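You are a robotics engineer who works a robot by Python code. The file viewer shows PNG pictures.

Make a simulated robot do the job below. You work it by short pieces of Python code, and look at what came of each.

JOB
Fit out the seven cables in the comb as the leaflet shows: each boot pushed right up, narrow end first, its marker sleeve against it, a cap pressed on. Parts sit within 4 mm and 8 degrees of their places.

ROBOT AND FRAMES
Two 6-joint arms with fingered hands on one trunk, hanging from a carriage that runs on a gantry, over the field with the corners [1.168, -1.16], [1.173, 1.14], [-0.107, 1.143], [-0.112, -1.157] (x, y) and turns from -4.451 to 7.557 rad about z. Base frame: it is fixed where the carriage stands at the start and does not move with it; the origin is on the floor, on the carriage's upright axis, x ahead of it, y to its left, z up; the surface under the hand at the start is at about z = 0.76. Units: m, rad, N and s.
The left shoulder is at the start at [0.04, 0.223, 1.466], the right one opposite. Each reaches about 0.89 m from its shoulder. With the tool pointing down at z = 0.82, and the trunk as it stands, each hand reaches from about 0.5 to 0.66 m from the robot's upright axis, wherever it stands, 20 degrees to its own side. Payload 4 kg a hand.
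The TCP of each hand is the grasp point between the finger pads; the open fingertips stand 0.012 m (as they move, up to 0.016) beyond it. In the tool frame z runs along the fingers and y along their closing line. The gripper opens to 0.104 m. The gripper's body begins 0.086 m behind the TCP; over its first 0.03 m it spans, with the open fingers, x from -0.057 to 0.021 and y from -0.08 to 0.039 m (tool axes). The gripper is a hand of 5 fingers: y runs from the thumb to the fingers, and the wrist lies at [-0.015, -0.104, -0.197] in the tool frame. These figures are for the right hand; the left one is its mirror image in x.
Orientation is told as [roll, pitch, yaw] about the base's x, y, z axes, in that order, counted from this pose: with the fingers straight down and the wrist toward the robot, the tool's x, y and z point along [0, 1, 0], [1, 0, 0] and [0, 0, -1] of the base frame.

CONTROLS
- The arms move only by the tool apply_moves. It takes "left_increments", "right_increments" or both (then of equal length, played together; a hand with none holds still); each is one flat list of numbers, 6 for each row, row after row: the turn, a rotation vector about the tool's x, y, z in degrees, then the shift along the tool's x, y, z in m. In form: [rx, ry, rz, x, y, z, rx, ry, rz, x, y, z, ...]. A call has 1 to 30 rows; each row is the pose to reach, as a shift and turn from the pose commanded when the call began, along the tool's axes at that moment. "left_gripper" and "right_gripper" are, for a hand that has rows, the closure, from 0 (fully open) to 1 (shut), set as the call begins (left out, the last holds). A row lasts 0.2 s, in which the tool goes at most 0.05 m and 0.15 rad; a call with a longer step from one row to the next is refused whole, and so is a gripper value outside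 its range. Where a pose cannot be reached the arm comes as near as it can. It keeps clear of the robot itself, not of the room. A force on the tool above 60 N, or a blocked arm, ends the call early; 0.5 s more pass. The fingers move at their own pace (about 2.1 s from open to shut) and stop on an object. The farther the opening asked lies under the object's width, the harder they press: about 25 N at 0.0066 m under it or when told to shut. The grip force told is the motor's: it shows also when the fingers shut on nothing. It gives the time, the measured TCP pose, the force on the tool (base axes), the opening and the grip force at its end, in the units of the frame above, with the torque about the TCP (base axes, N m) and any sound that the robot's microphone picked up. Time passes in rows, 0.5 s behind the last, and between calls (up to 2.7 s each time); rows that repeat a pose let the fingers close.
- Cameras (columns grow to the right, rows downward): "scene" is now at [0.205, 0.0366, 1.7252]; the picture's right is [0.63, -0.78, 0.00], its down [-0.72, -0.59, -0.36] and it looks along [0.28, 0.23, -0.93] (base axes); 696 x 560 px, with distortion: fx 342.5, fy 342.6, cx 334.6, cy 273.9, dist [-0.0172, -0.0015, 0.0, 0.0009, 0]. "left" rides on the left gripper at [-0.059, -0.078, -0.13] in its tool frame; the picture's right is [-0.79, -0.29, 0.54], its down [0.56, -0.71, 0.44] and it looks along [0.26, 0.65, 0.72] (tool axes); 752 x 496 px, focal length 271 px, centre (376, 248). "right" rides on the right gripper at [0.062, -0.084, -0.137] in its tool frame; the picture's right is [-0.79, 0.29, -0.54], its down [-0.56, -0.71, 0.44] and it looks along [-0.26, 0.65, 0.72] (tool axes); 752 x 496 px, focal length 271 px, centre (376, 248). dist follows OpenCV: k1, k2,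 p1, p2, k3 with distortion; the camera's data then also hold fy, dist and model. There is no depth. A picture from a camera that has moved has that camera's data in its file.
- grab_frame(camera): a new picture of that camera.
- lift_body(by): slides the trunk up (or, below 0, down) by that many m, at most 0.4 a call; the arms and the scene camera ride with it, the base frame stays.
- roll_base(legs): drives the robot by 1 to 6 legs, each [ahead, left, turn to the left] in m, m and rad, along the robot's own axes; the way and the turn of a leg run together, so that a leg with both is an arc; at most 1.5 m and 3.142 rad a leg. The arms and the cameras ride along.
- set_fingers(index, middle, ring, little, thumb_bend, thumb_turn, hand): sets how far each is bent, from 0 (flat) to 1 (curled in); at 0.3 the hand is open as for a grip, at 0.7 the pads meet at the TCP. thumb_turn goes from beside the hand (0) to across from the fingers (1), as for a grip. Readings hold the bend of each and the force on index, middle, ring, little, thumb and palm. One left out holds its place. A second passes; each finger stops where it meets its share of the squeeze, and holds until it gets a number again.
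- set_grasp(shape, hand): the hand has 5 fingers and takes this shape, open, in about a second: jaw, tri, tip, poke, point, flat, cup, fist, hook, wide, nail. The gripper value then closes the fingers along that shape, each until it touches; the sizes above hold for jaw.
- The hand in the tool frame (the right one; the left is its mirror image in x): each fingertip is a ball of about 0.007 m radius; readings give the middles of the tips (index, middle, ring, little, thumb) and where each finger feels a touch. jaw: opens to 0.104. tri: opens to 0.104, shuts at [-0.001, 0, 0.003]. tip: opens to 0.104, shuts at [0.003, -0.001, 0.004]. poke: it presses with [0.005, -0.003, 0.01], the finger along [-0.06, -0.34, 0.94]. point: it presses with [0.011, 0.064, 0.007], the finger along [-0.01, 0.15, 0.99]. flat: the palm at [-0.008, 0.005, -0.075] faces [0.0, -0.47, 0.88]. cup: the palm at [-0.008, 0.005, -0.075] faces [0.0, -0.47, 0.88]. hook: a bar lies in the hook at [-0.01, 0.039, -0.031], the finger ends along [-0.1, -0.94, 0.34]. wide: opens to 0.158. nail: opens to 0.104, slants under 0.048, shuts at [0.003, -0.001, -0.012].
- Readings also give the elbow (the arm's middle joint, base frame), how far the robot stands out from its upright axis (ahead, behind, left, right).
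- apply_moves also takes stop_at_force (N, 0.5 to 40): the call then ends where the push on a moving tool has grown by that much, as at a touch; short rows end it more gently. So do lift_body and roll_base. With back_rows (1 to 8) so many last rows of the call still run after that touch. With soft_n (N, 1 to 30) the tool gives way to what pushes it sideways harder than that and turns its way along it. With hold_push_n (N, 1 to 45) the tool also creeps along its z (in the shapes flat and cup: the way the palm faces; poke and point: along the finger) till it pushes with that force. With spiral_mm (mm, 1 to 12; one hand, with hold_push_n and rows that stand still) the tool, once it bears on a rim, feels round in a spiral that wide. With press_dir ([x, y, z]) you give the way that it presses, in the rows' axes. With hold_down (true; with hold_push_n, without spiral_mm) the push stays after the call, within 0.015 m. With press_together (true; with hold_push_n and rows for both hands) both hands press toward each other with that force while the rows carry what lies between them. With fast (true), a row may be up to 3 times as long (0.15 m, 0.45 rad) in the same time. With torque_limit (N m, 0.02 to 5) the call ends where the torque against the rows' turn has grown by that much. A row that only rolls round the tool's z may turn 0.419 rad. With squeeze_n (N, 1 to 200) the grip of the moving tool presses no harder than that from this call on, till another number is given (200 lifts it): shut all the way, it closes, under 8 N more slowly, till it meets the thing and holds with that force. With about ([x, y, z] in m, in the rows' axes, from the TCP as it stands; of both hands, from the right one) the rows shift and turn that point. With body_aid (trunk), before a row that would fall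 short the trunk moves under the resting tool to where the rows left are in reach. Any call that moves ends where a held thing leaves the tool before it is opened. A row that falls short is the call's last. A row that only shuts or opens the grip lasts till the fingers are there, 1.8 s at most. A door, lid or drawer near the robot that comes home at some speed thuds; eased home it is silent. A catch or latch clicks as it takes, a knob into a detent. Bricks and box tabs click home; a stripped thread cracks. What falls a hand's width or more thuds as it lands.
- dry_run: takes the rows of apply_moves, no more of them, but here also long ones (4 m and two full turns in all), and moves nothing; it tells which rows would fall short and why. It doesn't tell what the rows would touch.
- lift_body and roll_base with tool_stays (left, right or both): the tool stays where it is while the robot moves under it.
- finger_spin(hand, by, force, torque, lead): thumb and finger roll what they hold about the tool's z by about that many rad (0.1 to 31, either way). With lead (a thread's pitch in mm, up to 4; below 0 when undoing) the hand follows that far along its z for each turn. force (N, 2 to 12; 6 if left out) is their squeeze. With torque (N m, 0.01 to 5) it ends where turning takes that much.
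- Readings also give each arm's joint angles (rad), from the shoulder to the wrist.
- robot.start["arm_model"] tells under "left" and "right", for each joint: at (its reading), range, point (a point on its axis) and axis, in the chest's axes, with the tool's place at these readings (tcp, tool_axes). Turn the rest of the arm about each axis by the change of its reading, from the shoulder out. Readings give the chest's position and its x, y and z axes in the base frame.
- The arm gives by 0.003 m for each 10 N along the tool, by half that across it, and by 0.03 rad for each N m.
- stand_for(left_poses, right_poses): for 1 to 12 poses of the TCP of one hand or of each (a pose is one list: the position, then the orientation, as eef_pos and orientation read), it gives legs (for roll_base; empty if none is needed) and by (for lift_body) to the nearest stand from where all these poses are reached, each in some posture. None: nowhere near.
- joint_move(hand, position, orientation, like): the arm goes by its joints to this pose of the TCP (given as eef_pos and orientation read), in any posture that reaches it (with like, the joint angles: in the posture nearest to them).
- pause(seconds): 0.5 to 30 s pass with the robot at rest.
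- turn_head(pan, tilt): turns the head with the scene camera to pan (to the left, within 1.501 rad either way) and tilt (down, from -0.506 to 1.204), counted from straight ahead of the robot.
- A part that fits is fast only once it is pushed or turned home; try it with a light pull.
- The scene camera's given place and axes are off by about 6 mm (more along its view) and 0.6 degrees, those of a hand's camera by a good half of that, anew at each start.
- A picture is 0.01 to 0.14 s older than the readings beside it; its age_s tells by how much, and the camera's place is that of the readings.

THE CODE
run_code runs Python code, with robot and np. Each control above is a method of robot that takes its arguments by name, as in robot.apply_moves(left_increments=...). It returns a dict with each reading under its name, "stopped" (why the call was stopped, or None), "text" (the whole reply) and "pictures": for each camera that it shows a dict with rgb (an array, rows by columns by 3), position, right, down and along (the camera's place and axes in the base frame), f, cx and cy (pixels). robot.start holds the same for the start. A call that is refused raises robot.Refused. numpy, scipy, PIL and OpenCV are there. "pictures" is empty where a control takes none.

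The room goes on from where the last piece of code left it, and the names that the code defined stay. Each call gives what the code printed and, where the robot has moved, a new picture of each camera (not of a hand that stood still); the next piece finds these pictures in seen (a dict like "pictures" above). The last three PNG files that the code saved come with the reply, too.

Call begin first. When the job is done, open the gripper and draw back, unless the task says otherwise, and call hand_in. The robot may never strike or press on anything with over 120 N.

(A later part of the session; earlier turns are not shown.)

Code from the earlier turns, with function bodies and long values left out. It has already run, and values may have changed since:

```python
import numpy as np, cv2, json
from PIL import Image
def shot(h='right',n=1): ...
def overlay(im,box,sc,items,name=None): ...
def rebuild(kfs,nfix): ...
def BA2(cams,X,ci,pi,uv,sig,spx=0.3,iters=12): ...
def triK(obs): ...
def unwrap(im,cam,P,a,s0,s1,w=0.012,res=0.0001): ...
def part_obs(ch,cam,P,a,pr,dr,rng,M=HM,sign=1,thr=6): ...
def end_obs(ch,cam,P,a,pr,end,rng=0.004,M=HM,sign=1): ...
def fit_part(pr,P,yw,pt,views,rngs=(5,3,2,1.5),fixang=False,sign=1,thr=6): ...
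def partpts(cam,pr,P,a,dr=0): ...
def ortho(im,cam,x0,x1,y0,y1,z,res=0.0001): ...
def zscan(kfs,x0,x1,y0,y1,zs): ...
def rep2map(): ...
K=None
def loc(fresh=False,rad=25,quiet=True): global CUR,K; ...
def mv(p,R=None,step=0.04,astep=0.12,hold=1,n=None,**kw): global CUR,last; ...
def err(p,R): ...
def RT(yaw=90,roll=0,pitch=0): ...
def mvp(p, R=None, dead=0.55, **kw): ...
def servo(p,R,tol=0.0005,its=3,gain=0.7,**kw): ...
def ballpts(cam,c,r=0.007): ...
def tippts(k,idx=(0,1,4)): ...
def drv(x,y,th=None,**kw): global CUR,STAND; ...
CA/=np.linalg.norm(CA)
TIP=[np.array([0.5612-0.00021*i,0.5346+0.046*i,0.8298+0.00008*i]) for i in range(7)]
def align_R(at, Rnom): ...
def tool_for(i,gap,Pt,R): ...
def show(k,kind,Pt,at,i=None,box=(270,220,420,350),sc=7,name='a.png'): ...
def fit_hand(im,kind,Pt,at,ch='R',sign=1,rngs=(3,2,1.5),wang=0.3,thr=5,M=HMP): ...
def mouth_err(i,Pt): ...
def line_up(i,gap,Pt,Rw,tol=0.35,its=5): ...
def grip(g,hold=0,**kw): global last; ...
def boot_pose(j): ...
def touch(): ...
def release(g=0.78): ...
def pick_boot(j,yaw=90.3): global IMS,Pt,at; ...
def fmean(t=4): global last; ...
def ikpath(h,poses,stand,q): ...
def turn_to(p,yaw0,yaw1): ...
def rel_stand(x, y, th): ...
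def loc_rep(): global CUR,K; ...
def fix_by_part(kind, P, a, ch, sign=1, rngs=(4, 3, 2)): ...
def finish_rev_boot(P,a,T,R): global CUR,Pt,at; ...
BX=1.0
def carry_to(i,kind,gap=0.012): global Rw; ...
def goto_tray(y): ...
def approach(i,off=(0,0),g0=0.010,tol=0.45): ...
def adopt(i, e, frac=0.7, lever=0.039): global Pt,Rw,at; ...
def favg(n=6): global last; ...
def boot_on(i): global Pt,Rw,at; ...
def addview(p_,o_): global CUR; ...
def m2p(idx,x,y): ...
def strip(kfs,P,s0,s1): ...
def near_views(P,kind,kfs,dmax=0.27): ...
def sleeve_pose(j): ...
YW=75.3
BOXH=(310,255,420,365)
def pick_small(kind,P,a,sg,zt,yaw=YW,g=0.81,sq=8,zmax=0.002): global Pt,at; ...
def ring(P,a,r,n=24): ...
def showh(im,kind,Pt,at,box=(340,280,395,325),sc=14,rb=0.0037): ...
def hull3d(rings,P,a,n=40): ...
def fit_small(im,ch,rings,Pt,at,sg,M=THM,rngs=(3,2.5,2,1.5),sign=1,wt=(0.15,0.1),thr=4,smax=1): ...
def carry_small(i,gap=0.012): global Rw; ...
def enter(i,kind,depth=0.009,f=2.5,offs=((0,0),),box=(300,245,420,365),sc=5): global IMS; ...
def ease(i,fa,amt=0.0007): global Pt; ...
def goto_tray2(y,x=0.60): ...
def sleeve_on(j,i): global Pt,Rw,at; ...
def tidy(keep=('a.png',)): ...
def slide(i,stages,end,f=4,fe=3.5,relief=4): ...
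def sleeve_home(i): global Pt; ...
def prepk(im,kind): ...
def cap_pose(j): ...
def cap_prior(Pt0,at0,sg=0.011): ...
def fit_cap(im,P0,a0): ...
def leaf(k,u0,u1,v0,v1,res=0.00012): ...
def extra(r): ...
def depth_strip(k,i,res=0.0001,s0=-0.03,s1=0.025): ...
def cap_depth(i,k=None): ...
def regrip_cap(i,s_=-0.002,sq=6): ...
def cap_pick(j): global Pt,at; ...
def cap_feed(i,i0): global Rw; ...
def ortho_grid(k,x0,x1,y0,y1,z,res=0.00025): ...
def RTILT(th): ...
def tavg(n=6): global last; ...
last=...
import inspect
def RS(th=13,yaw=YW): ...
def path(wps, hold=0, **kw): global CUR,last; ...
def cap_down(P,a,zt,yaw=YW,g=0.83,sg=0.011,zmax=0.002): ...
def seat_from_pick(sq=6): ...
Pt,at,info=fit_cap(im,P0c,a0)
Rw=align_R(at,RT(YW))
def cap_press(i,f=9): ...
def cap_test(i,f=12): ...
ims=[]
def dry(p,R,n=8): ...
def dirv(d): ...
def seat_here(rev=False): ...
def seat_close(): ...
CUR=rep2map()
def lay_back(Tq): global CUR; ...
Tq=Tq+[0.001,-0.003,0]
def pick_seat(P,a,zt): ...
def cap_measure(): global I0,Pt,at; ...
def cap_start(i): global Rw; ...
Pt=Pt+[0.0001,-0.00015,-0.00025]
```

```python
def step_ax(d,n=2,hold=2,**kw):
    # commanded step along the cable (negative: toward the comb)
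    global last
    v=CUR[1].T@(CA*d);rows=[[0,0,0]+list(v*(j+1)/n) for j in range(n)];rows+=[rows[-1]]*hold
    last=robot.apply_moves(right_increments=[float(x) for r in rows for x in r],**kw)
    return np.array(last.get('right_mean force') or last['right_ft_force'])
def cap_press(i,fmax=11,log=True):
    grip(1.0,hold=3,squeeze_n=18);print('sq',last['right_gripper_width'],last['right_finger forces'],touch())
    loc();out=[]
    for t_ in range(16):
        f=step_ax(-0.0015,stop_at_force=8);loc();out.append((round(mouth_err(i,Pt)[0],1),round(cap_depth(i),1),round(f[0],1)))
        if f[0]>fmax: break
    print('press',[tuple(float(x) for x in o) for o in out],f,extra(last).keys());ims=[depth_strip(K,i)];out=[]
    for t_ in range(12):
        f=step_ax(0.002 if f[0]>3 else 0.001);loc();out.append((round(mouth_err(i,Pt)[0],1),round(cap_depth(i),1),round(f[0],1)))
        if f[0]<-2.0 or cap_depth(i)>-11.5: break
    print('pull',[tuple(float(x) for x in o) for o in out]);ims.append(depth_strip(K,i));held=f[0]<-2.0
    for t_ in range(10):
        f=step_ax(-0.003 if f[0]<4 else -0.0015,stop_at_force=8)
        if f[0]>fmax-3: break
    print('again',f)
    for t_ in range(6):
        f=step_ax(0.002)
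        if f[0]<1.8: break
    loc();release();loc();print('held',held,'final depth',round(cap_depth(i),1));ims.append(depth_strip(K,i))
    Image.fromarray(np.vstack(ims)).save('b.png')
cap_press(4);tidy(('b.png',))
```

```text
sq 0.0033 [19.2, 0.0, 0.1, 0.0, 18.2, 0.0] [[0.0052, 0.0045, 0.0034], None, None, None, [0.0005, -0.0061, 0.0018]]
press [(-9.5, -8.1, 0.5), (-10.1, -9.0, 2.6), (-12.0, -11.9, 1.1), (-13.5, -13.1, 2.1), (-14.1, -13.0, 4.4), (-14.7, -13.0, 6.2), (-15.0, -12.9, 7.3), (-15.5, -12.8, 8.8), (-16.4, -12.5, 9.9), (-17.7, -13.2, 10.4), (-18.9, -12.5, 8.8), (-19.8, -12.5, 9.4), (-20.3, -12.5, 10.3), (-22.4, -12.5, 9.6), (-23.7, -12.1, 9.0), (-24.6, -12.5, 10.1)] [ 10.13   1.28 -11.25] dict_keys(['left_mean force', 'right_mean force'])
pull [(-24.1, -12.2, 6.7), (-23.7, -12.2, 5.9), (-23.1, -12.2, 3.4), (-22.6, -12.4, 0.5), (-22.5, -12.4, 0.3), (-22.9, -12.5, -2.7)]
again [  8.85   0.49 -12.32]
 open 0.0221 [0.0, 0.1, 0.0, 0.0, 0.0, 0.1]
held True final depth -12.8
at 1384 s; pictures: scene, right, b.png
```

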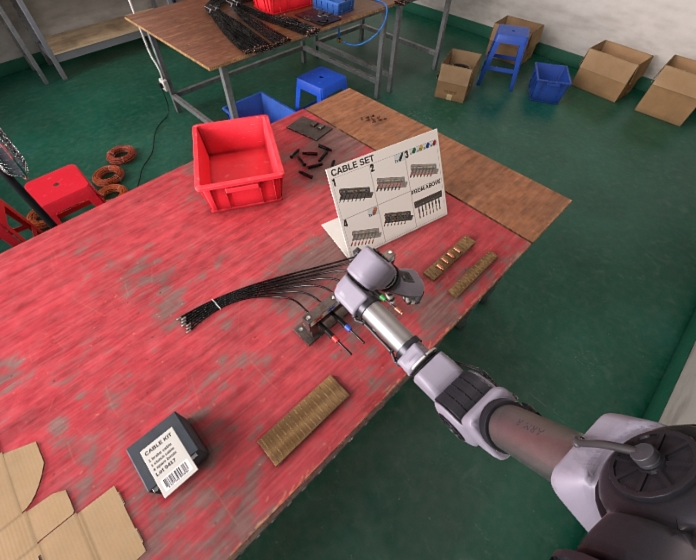

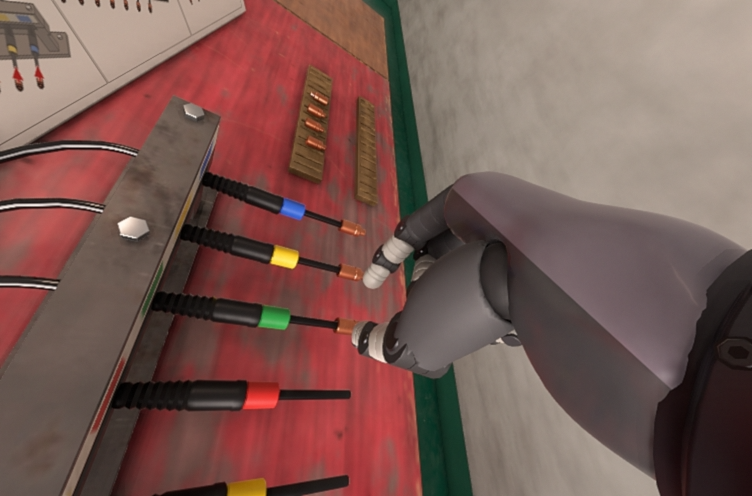

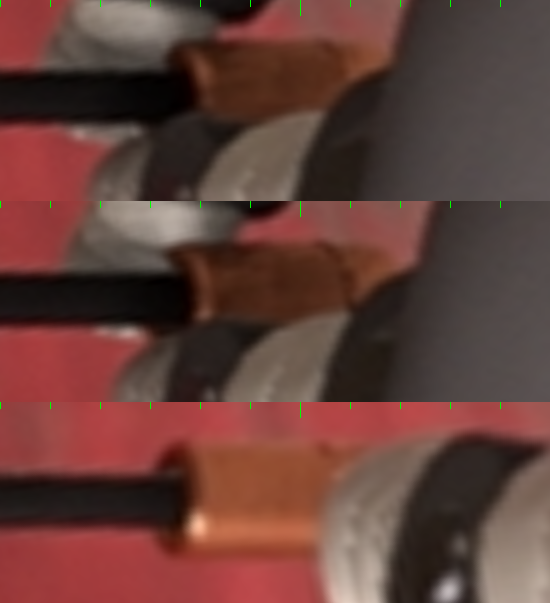

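```python
def view_cap(i,s0=-0.06):
    mv(TIP[i]+[0.035,0.0,0.035],RT(YW),step=0.02);loc();k=K;k.im=shot(n=4)['rgb']
    print(i,K.n,'depth',round(cap_depth(i),2));return depth_strip(k,i,s0=s0,s1=0.025)
s4=view_cap(4)
Image.fromarray(np.vstack([ims[0],ims[1],s4]) if ims[0].shape==s4.shape else s4).resize((1700,1206),Image.BICUBIC).save('c.png');tidy(('c.png',))
```

```text
4 175 depth -13.1
at 1385 s; pictures: scene, right, c.png
```

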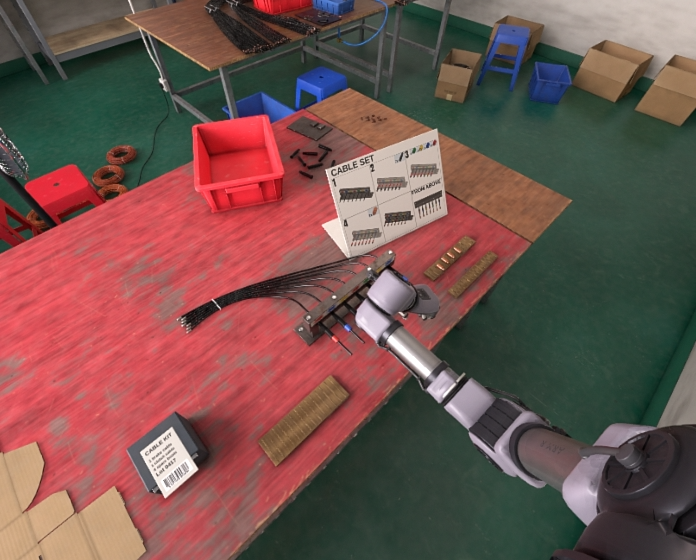

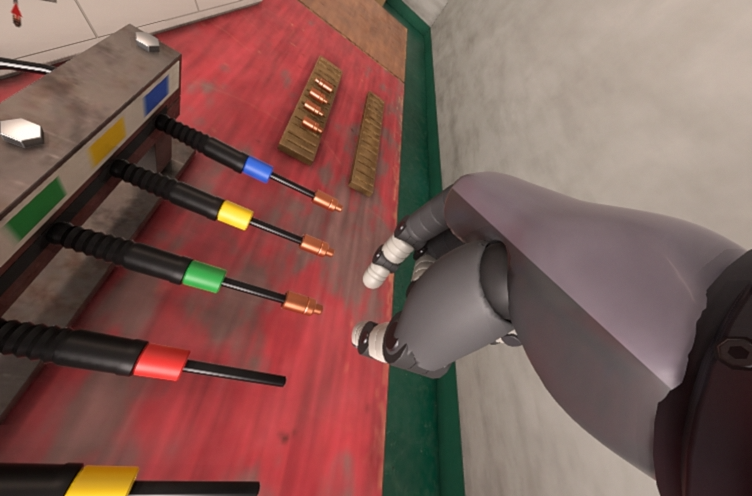

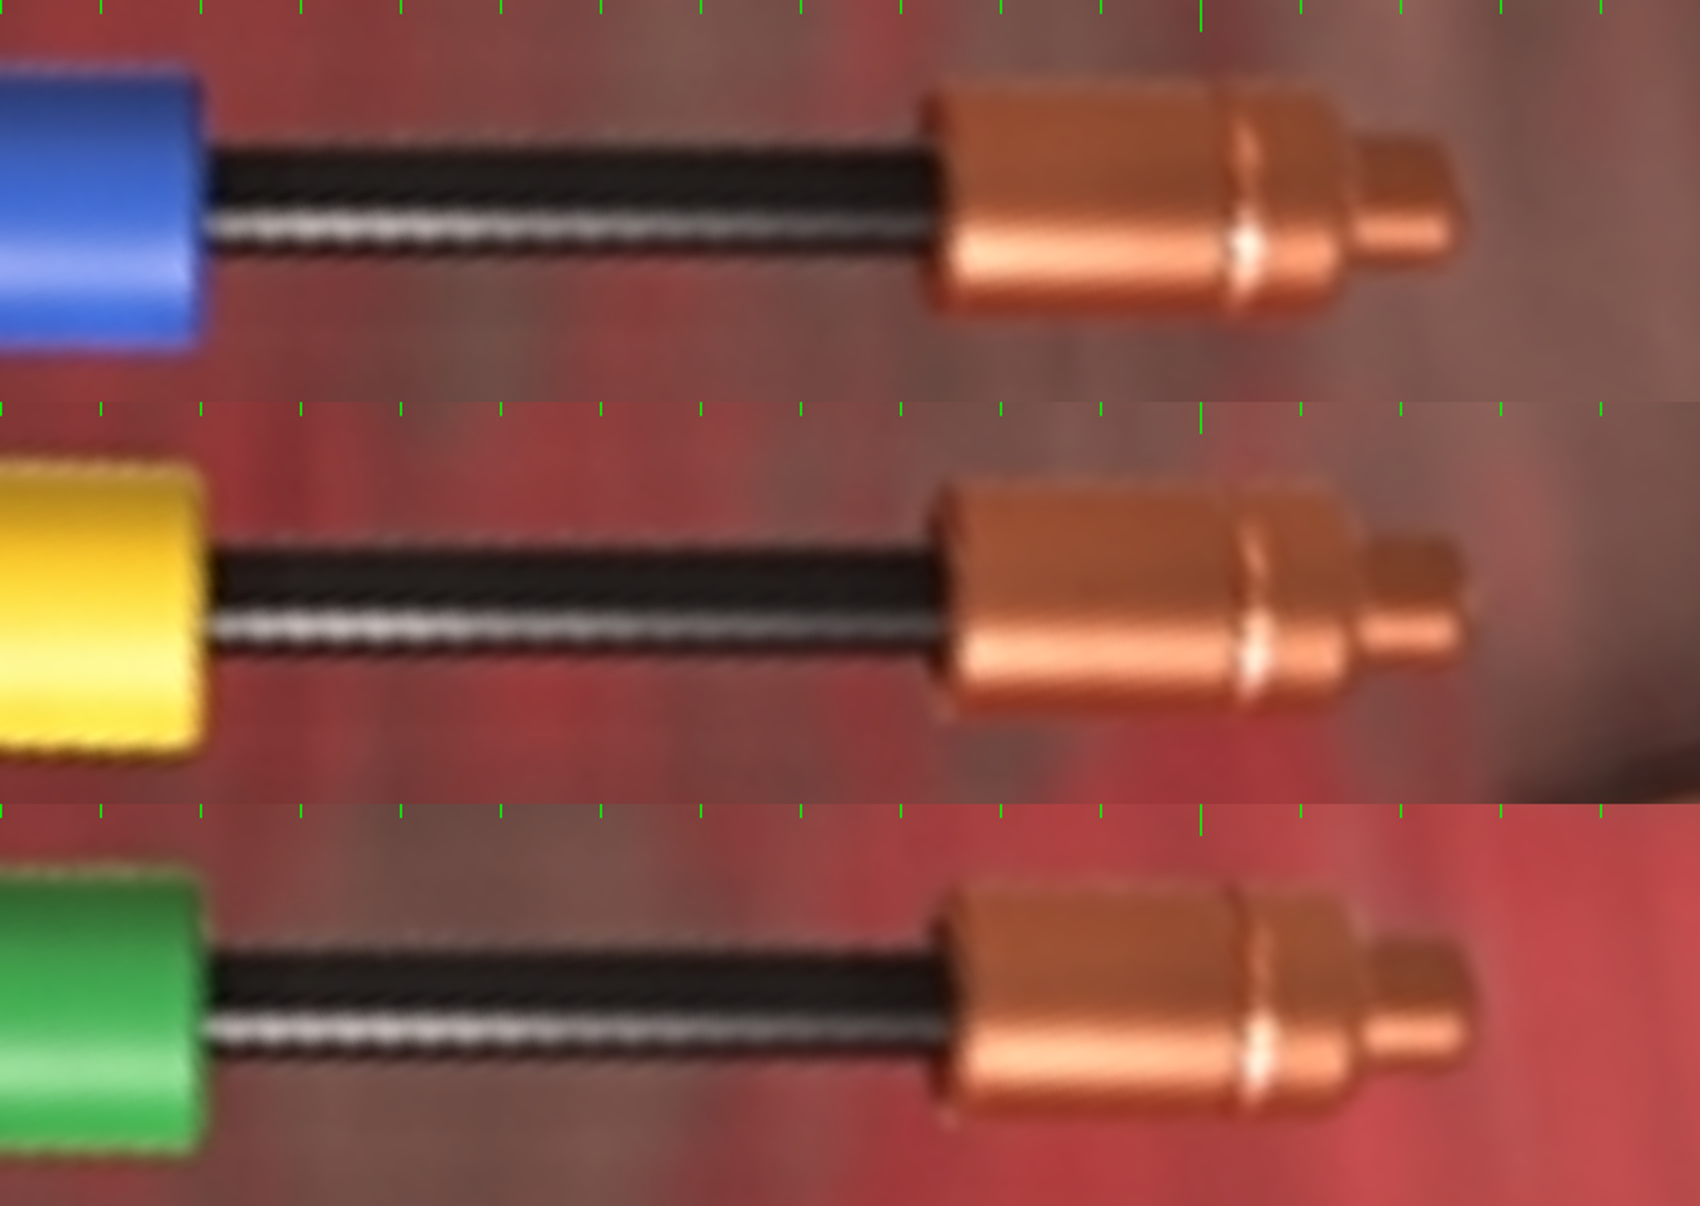

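```python
def cap_press(i,fmax=8):
    grip(1.0,hold=3,squeeze_n=18);print('sq',last['right_gripper_width'],last['right_finger forces'],touch())
    loc();out=[]
    for t_ in range(12):
        f=step_ax(-0.0015,stop_at_force=8);loc();m=mouth_err(i,Pt)[0];out.append((round(m,1),round(cap_depth(i),1),round(f[0],1)))
        if f[0]>fmax or m<-16.5: break
    print('press',[tuple(float(x) for x in o) for o in out],f);ims=[depth_strip(K,i)];out=[]
    for t_ in range(12):
        f=step_ax(0.002 if f[0]>3 else 0.001);loc();out.append((round(mouth_err(i,Pt)[0],1),round(cap_depth(i),1),round(f[0],1)))
        if f[0]<-2.0 or cap_depth(i)>-11.3: break
    print('pull',[tuple(float(x) for x in o) for o in out],f);ims.append(depth_strip(K,i));held=f[0]<-2.0
    for t_ in range(5):
        f=step_ax(-0.003 if f[0]<2 else -0.0015,stop_at_force=8)
        if f[0]>6: break
    print('again',f)
    for t_ in range(5):
        f=step_ax(0.002)
        if f[0]<1.8: break
    loc();release();loc();print('held',held);ims.append(view_cap(i,-0.03))
    Image.fromarray(np.vstack(ims)).save('b.png')
def fetch_cap(j,rev=False):
    P,a=cap_pose(j);bx,by,_=last['robot x, y, heading']
    mv([0.60,by+0.48,0.885],RT(YW),step=0.03,right_gripper=0.83);drv(BX,0.47+0.017*j);loc()
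    if rev:
        cap_down(P+a*0.021,-a,0.7843-0.00012*(6-j),sg=0.0105)
    else: cap_down(P,a,0.7843-0.00012*(6-j))
    grip(1.0,hold=3,squeeze_n=6);print('picked',last['right_gripper_width'],touch());assert touch() and touch()[0] and touch()[4]
    p=CUR[0].copy();path([(np.array([p[0],p[1],0.802]),CUR[1],3),(np.array([0.585,0.935,0.80]),CUR[1],5)])
    seat_here(rev)
src_=inspect.getsource(seat_here).replace("assert w1>0.004,'lost'","assert t1 and t1[0] and t1[4] and t1[0][1]-t1[4][1]>0.006,'lost'");exec(src_)
fetch_cap(1);seat_close();cap_measure()
```

```text
above (array([-0.8667, -0.0239, -0.0596]), array([-0.0585,  0.159 , -0.033 ])) 0.0164 113
STOPPED: stopped in row 12 (right hand): the force on the tool changed by as much as was asked; the commanded pose now lies on the row's line, as far along as the tool got
down [-0.1157 -0.7525  0.0314] [0.0, 0.0, 0.0, 0.0, 0.0, 0.0] None
picked 0.0107 [[0.0055, 0.0059, 0.0041], None, None, None, [0.0009, -0.0053, 0.0049]]
w 0.0108 [[0.0053, 0.0061, 0.0049], None, None, None, [0.0007, -0.0049, 0.0044]] (array([0.2026, 1.159 , 3.7962]), array([ 0.0599, -0.199 , -0.0478])) 75
STOPPED: stopped in row 5 (right hand): the force on the tool changed by as much as was asked; the commanded pose now lies on the row's line, as far along as the tool got
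set 0.011 [[0.0044, 0.0061, 0.0055], None, None, None, [0.0012, -0.0052, 0.0046]] [0.2, -0.5, 1.4]
open [-0.0438 -0.7853  0.7243] 0.0125 [0.1, 0.0, 0.0, 0.0, 0.6, 0.0]
STOPPED: stopped in row 5 (right hand): the force on the tool changed by as much as was asked; the commanded pose now lies on the row's line, as far along as the tool got
low [-0.38   -1.0754  1.0428] [0.7, 0.1, 0.1, 0.0, 1.7, 0.0] [[0.0054, 0.0053, 0.0039], None, None, None, [0.0008, -0.0047, 0.0044]]
low [-0.5898 -0.6361 -0.3941]
0.0118 [[0.0048, 0.0047, 0.003], None, None, None, [0.0003, -0.0067, 0.0036]] [3.0, 0.1, 0.0, 0.0, 5.9, 0.1]
(array([ 4.7,  7.1,  3. ,  1.3, -4.4,  3.1]), np.float64(11.7), [4.4, 0.0, 0.0, 0.1, 4.3, 0.0], array([ 6.2, 10.8,  3.1, -0.9, -9.3,  3.4]))
touch mid [0.0029 0.0015 0.003 ] fit [ 0.0145 -0.002   0.0024] [-0.9508  0.305   0.0542] G [0.004  0.0014 0.003 ] (array([-1.49, -0.66,  0.89, -0.9 , -0.19,  0.13]), 46) (array([ 0.03, -0.  ,  0.17, -0.77, -0.19,  0.11]), 45)
at 1411 s; pictures: scene, right, left, b.png, a.png, c.png
```

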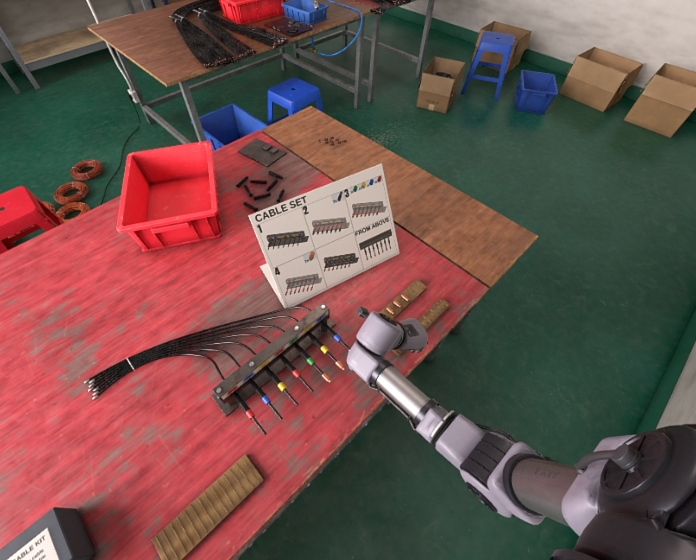

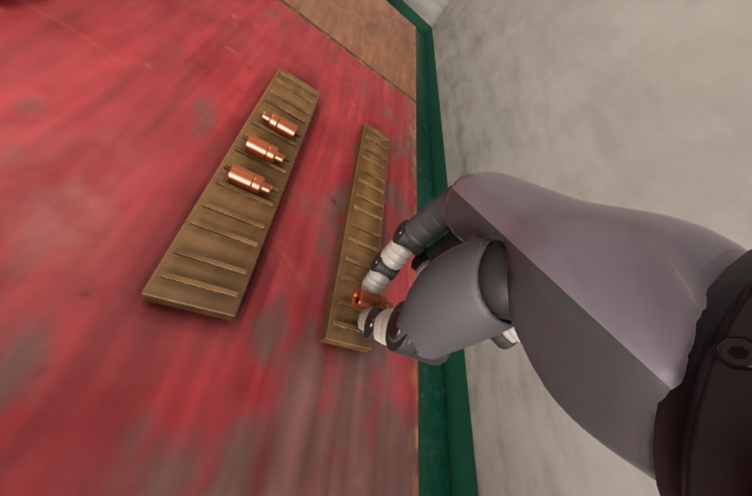

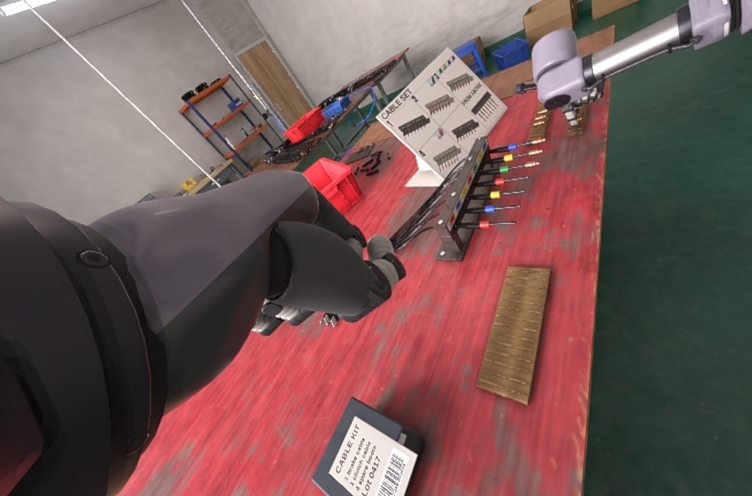

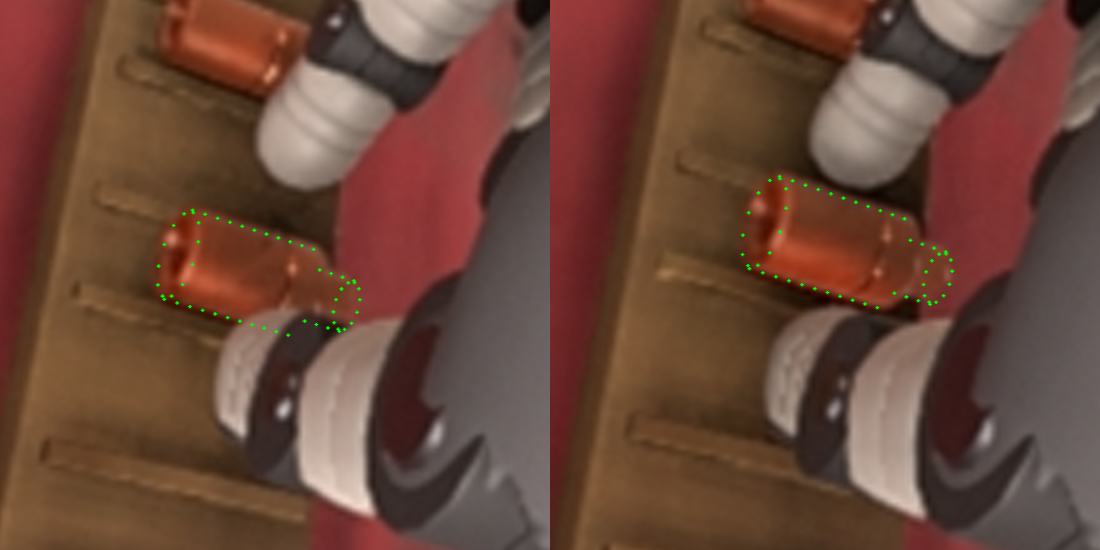

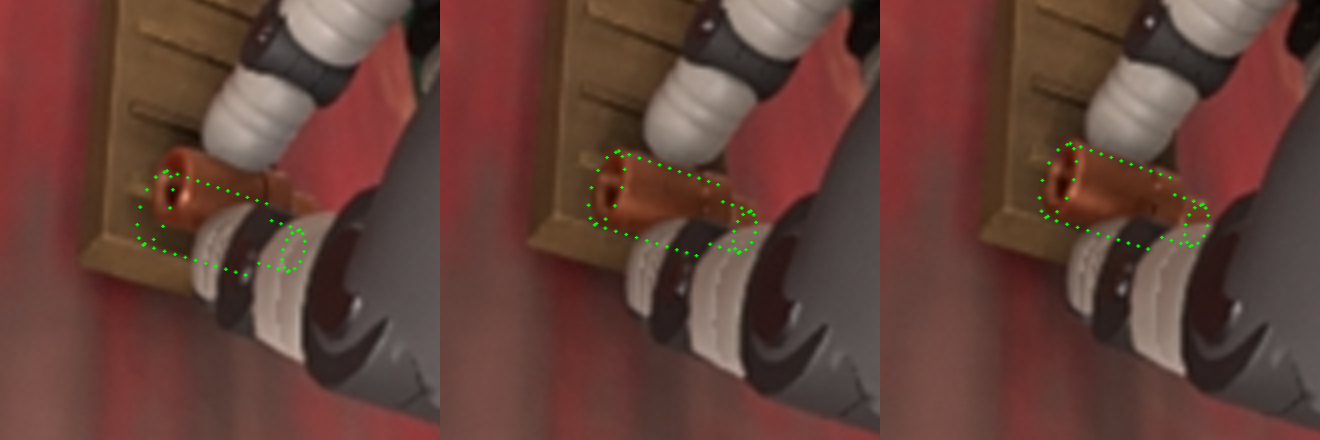

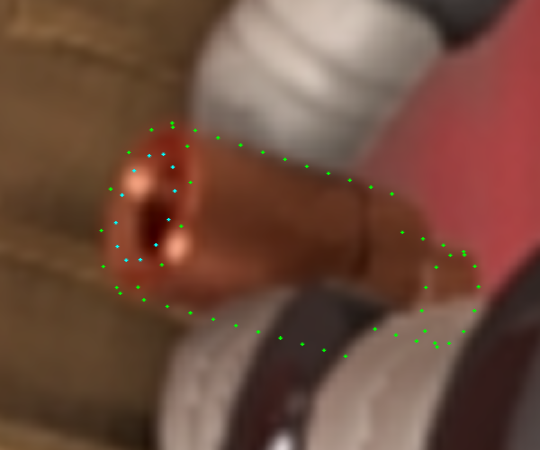

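```python
def cap_measure():
    global Pt,at,I0,MID0
    im=shot(n=4)['rgb'];tv=tavg(5)[0]/1e3;mid=(tv[:3]+tv[3:])/2;MID0=mid
    a0=np.array([-0.95,0.31,0.02]);a0/=np.linalg.norm(a0);G0=np.array([0.004,mid[1]+0.0009,mid[2]+0.0005]);P0c=G0-a0*0.010
    Pt,at,info=fit_cap(im,P0c,a0)
    G=Pt+at*((0.004-Pt[0])/at[0]);print('touch mid',mid,'fit',Pt,at,'G',G,info)
    I0=showh(im,'cap',Pt,at,box=(340,275,400,325),sc=9);Image.fromarray(I0).save('c.png')
def cap_start(i):
    global Rw,Pt
    carry_small(i);tv=tavg(5);print(tv);mid=(tv[0][:3]+tv[0][3:])/2e3;d=mid-MID0
    assert abs(d[1])<0.002 and mid[2]<0.0048
    Pt=Pt+[0,0.7*d[1],0]
    Image.fromarray(np.hstack([I0,showh(shot(n=2)['rgb'],'cap',Pt,at,box=(340,275,400,325),sc=9)])).save('c.png')
    Rw=align_R(at,RT(YW))
    ok=enter(i,'cap',depth=0.008,f=3,offs=((0,0),),sc=5);print(ok,last['right_gripper_width'],touch());return ok
MID0=np.array([0.0029,0.0015,0.003]);Pt=Pt+[-0.0003,0.0004,0.00065]
if cap_start(3): cap_press(3)
```

```text
(array([ 5. ,  7.5,  2.8,  1.1, -3.9,  2. ]), np.float64(12.6), [4.4, 0.1, 0.0, 0.0, 4.4, 0.1], array([ 6.6, 11.5,  3.7,  0. , -9.5,  2.1]))
off (0, 0) lined [ 2.4968 -0.0354 -0.4126] in [-8.2137  0.9413 -0.5427] [0.1, -2.3, 0.9]
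True 0.013 [[0.0054, 0.0066, 0.0031], None, None, None, [0.0006, -0.0046, 0.0014]]
sq 0.0102 [14.7, 0.0, 0.1, 0.0, 15.8, 0.1] [[0.0052, 0.0056, 0.0037], None, None, None, [-0.0011, -0.0049, 0.0023]]
press [(-9.4, -7.5, 0.4), (-11.1, -9.3, 1.3), (-13.1, -12.2, 0.2), (-14.0, -13.0, 0.6), (-14.3, -13.2, 2.6), (-14.9, -12.9, 5.0), (-15.4, -12.9, 7.8), (-15.6, -13.0, 8.6)] [ 8.55 -1.41  3.8 ]
pull [(-15.4, -12.9, 7.6), (-14.4, -12.6, 4.4), (-13.9, -12.7, 2.3), (-13.5, -12.7, 0.6), (-13.0, -12.9, -1.9), (-12.6, -12.8, -3.7)] [-3.68 -0.52 -0.21]
again [ 7.37 -0.98  3.07]
 open 0.0237 [0.1, 0.1, 0.1, 0.1, 0.0, 0.0]
held True
3 153 depth -13.1
at 1454 s; pictures: scene, right, left, c.png, a.png, b.png
```

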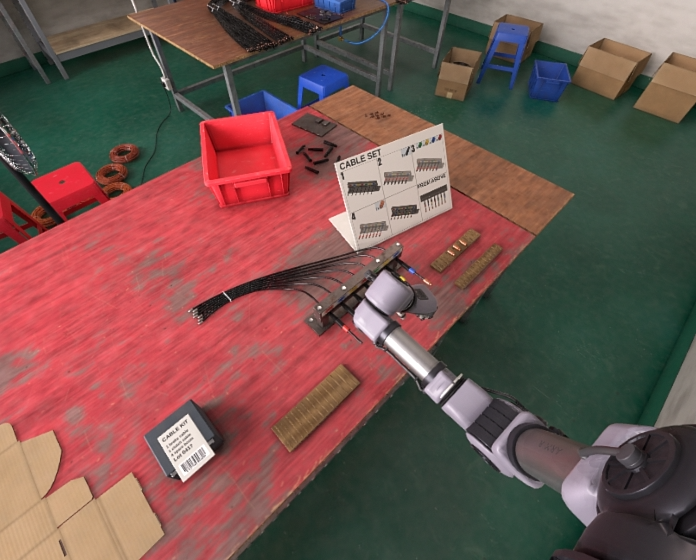

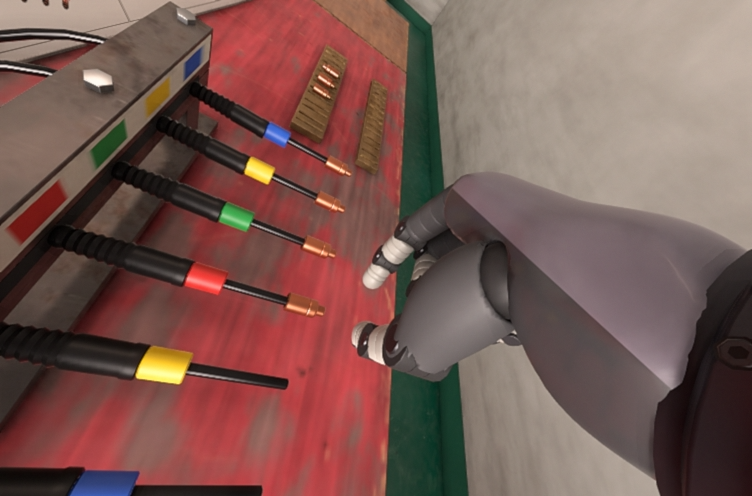

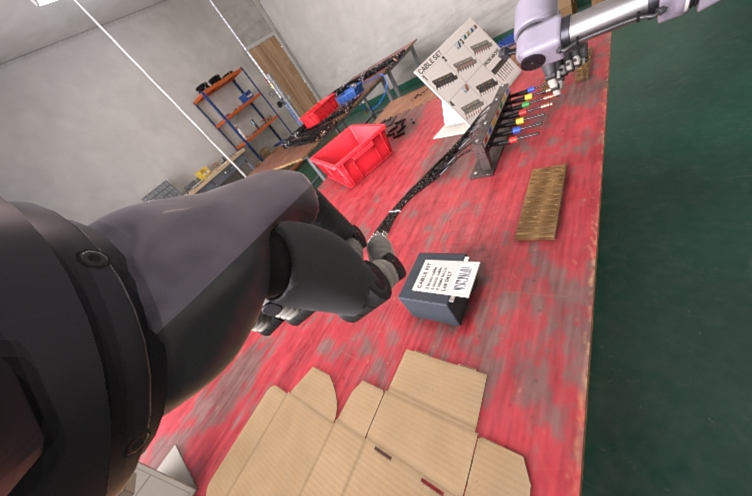

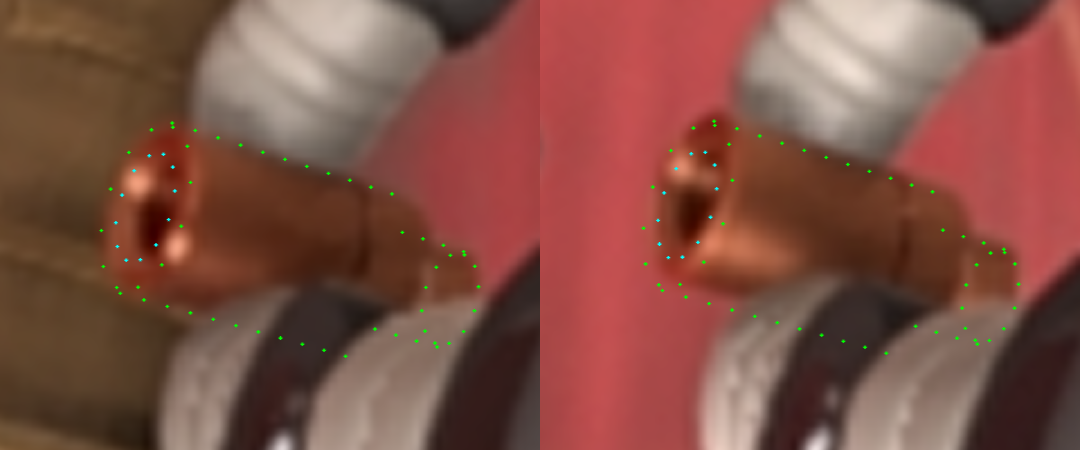

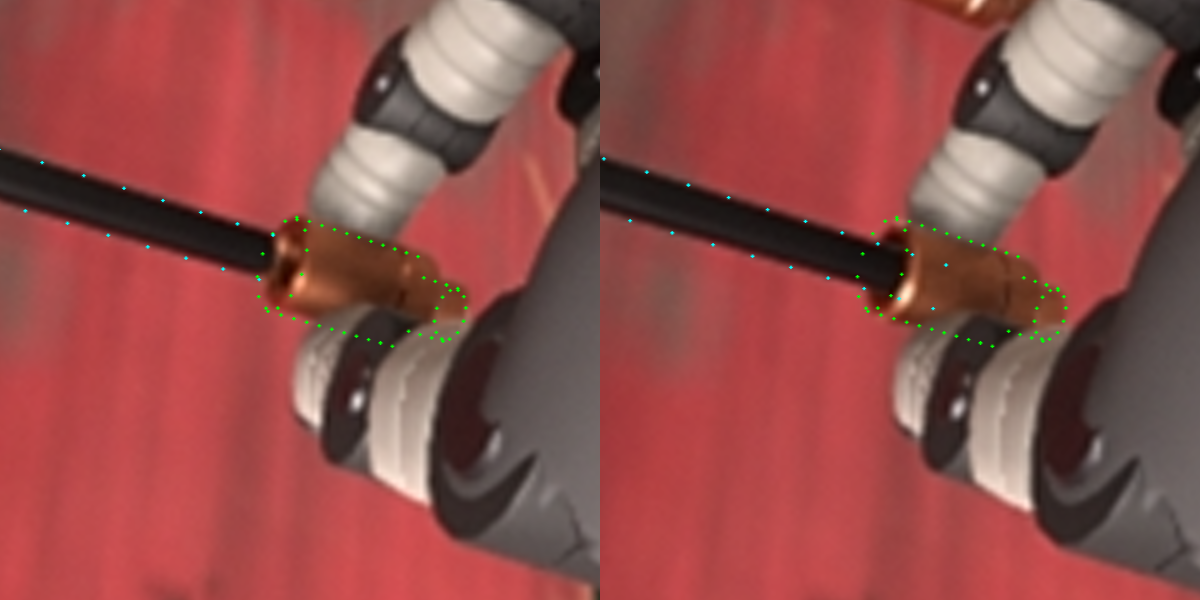

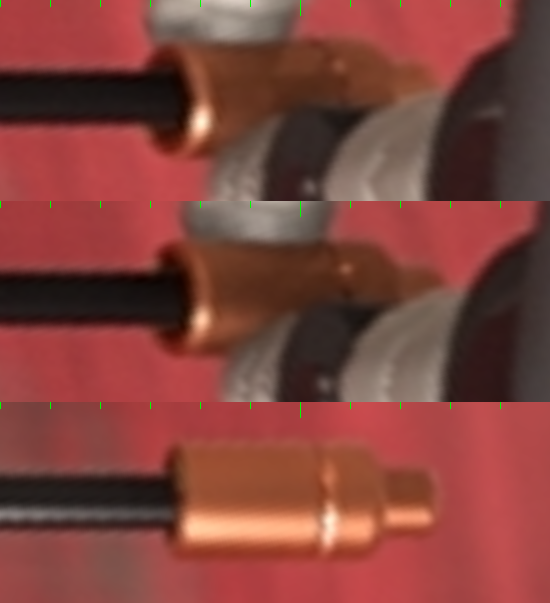

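```python
fetch_cap(2);seat_close();cap_measure()
```

```text
above (array([-0.2281,  0.2282,  0.1904]), array([0.0182, 0.0263, 0.1728])) 0.0173 124
STOPPED: stopped in row 11 (right hand): the force on the tool changed by as much as was asked; the commanded pose now lies on the row's line, as far along as the tool got
down [-0.6785 -0.3886 -0.9755] [0.0, 0.0, 0.1, 0.0, 0.5, 0.0] [None, None, None, None, [0.0016, -0.0205, 0.0121]]
picked 0.0091 [[0.0053, 0.0055, 0.0044], None, None, None, [0.0006, -0.0046, 0.0041]]
w 0.0092 [[0.0046, 0.0049, 0.0049], None, None, None, [0.0024, -0.005, 0.0048]] (array([1.6329, 0.162 , 4.8549]), array([-0.1294, -0.3842, -0.1918])) 84
STOPPED: stopped in row 6 (right hand): the force on the tool changed by as much as was asked; the commanded pose now lies on the row's line, as far along as the tool got
set 0.0092 [[0.0051, 0.0054, 0.0053], None, None, None, [0.0017, -0.0047, 0.0042]] [0.0, -0.3, 1.4]
open [-0.3225 -0.5157  0.3494] 0.0129 [0.0, 0.1, 0.0, 0.0, 0.2, 0.0]
low [-0.194   0.2278  0.9185] [0.2, 0.0, 0.0, 0.0, 1.3, 0.1] [None, None, None, None, [0.0022, -0.0072, 0.0042]]
low [ 0.2818  0.6436 -0.6466]
0.0126 [[0.004, 0.0067, 0.0036], None, None, None, [0.0011, -0.0058, 0.0032]] [4.1, 0.0, 0.0, 0.1, 4.2, 0.0]
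(array([ 4.5,  4.8,  3. ,  2.1, -5.7,  3.1]), np.float64(10.1), [4.6, 0.1, 0.1, 0.0, 4.6, 0.0], array([  6. ,  10.4,   3.4,   1.5, -11.5,   3.2]))
touch mid [ 0.0036 -0.0003  0.003 ] fit [ 0.0148 -0.0023  0.0029] [-0.9543  0.2964  0.0385] G [0.004  0.0011 0.0034] (array([-0.45, -1.15,  1.18, -0.64, -0.29,  0.13]), 47)
at 1480 s; pictures: scene, right, left, b.png, a.png, c.png
```

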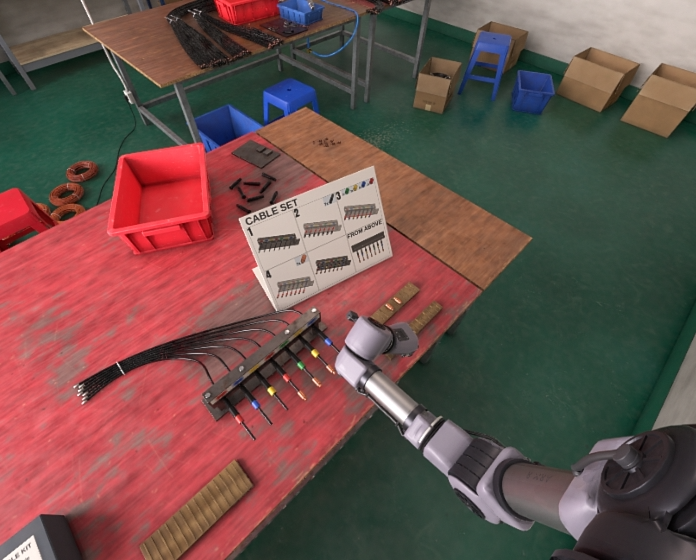

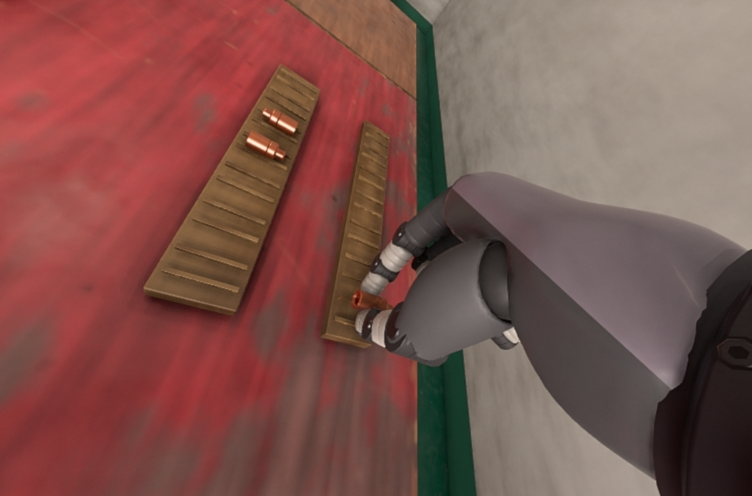

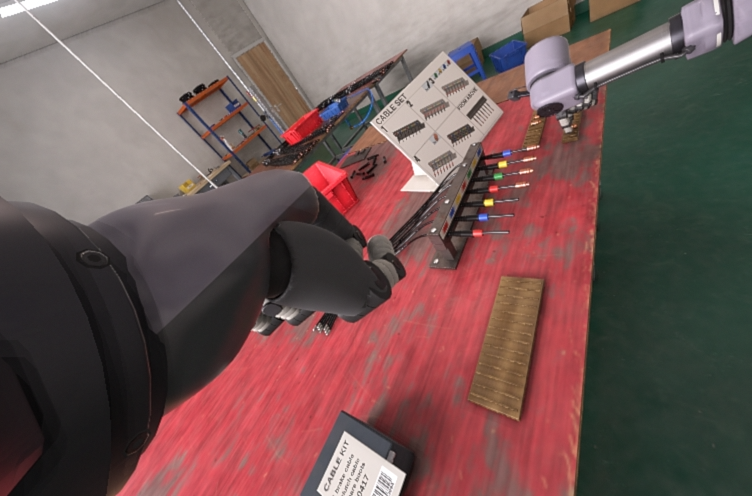

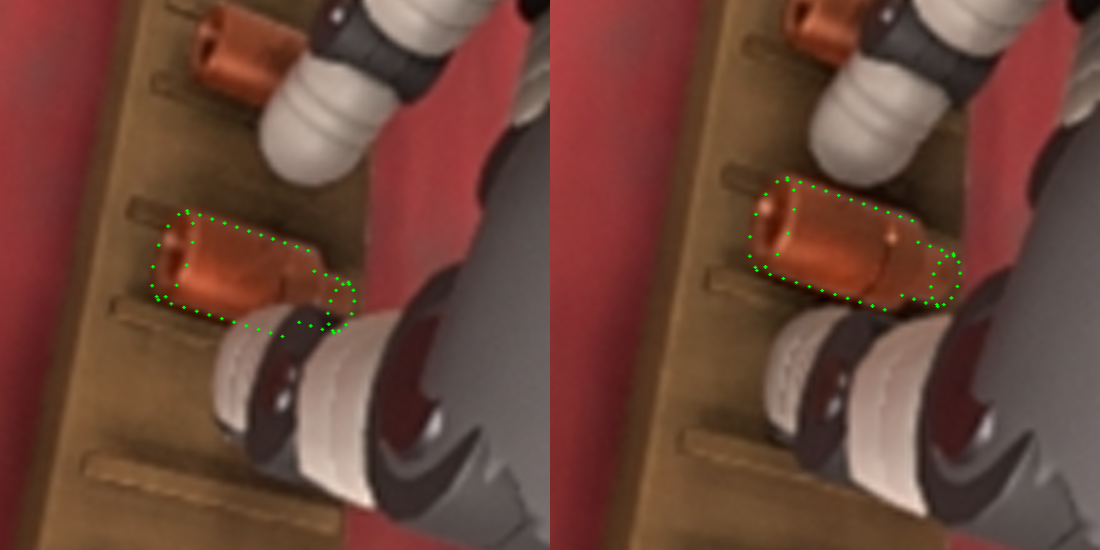

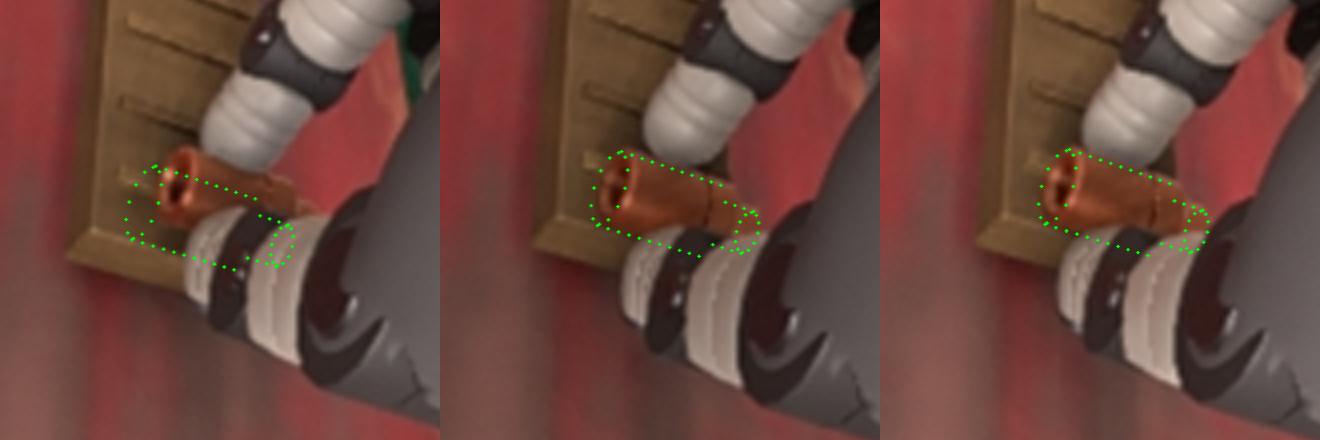

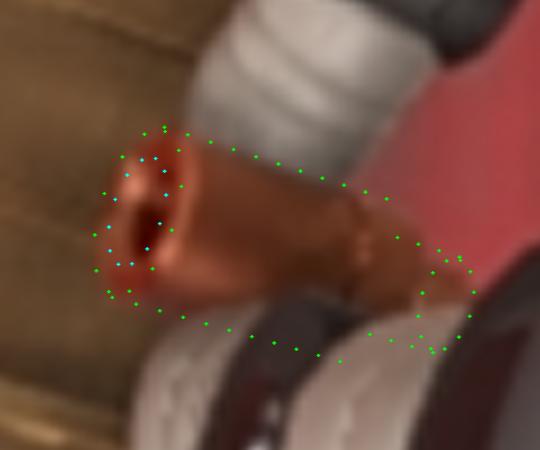

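```python
cap_measure()
if cap_start(2): cap_press(2)
```

```text
touch mid [ 0.0033 -0.0001  0.0032] fit [ 0.0143 -0.0022  0.0031] [-0.9548  0.2932  0.049 ] G [0.004  0.0009 0.0036] (array([-0.06, -0.72,  1.59, -1.11, -0.09,  0.17]), 45)
(array([ 4.9,  6.1,  3.4,  2.3, -6.2,  2.9]), np.float64(9.9), [4.4, 0.0, 0.0, 0.1, 4.4, 0.0], array([  5.6,  10.4,   3.7,   0.2, -11.5,   2.9]))
off (0, 0) lined [ 1.7996 -0.1528 -0.0169] in [-7.0447  0.1339  0.4208] [0.5, 0.4, -0.9]
True 0.0098 [[0.0049, 0.0057, 0.0036], None, None, None, [0.0018, -0.0056, 0.0023]]
sq 0.0079 [16.0, 0.0, 0.0, 0.1, 14.8, 0.0] [[0.0051, 0.0056, 0.0029], None, None, None, [-0.0002, -0.0052, 0.0021]]
press [(-8.2, -6.4, 1.4), (-11.5, -10.5, 1.4), (-12.7, -11.7, 0.9), (-13.7, -12.8, 0.6), (-14.0, -13.1, 2.0), (-14.3, -13.2, 5.2), (-14.6, -13.4, 5.6), (-15.0, -13.5, 7.6), (-15.5, -13.4, 9.5)] [ 9.49 -1.18  1.9 ]
pull [(-15.2, -13.5, 8.3), (-14.6, -13.2, 5.2), (-13.8, -12.9, 3.8), (-13.2, -12.6, 1.3), (-12.8, -12.7, -0.5), (-12.7, -12.7, -3.0)] [-2.96  0.43 -3.24]
again [6.68 0.2  1.03]
 open 0.0269 [0.0, 0.1, 0.0, 0.0, 0.0, 0.0]
held True
2 142 depth -13.29
at 1529 s; pictures: scene, right, left, c.png, a.png, b.png
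```

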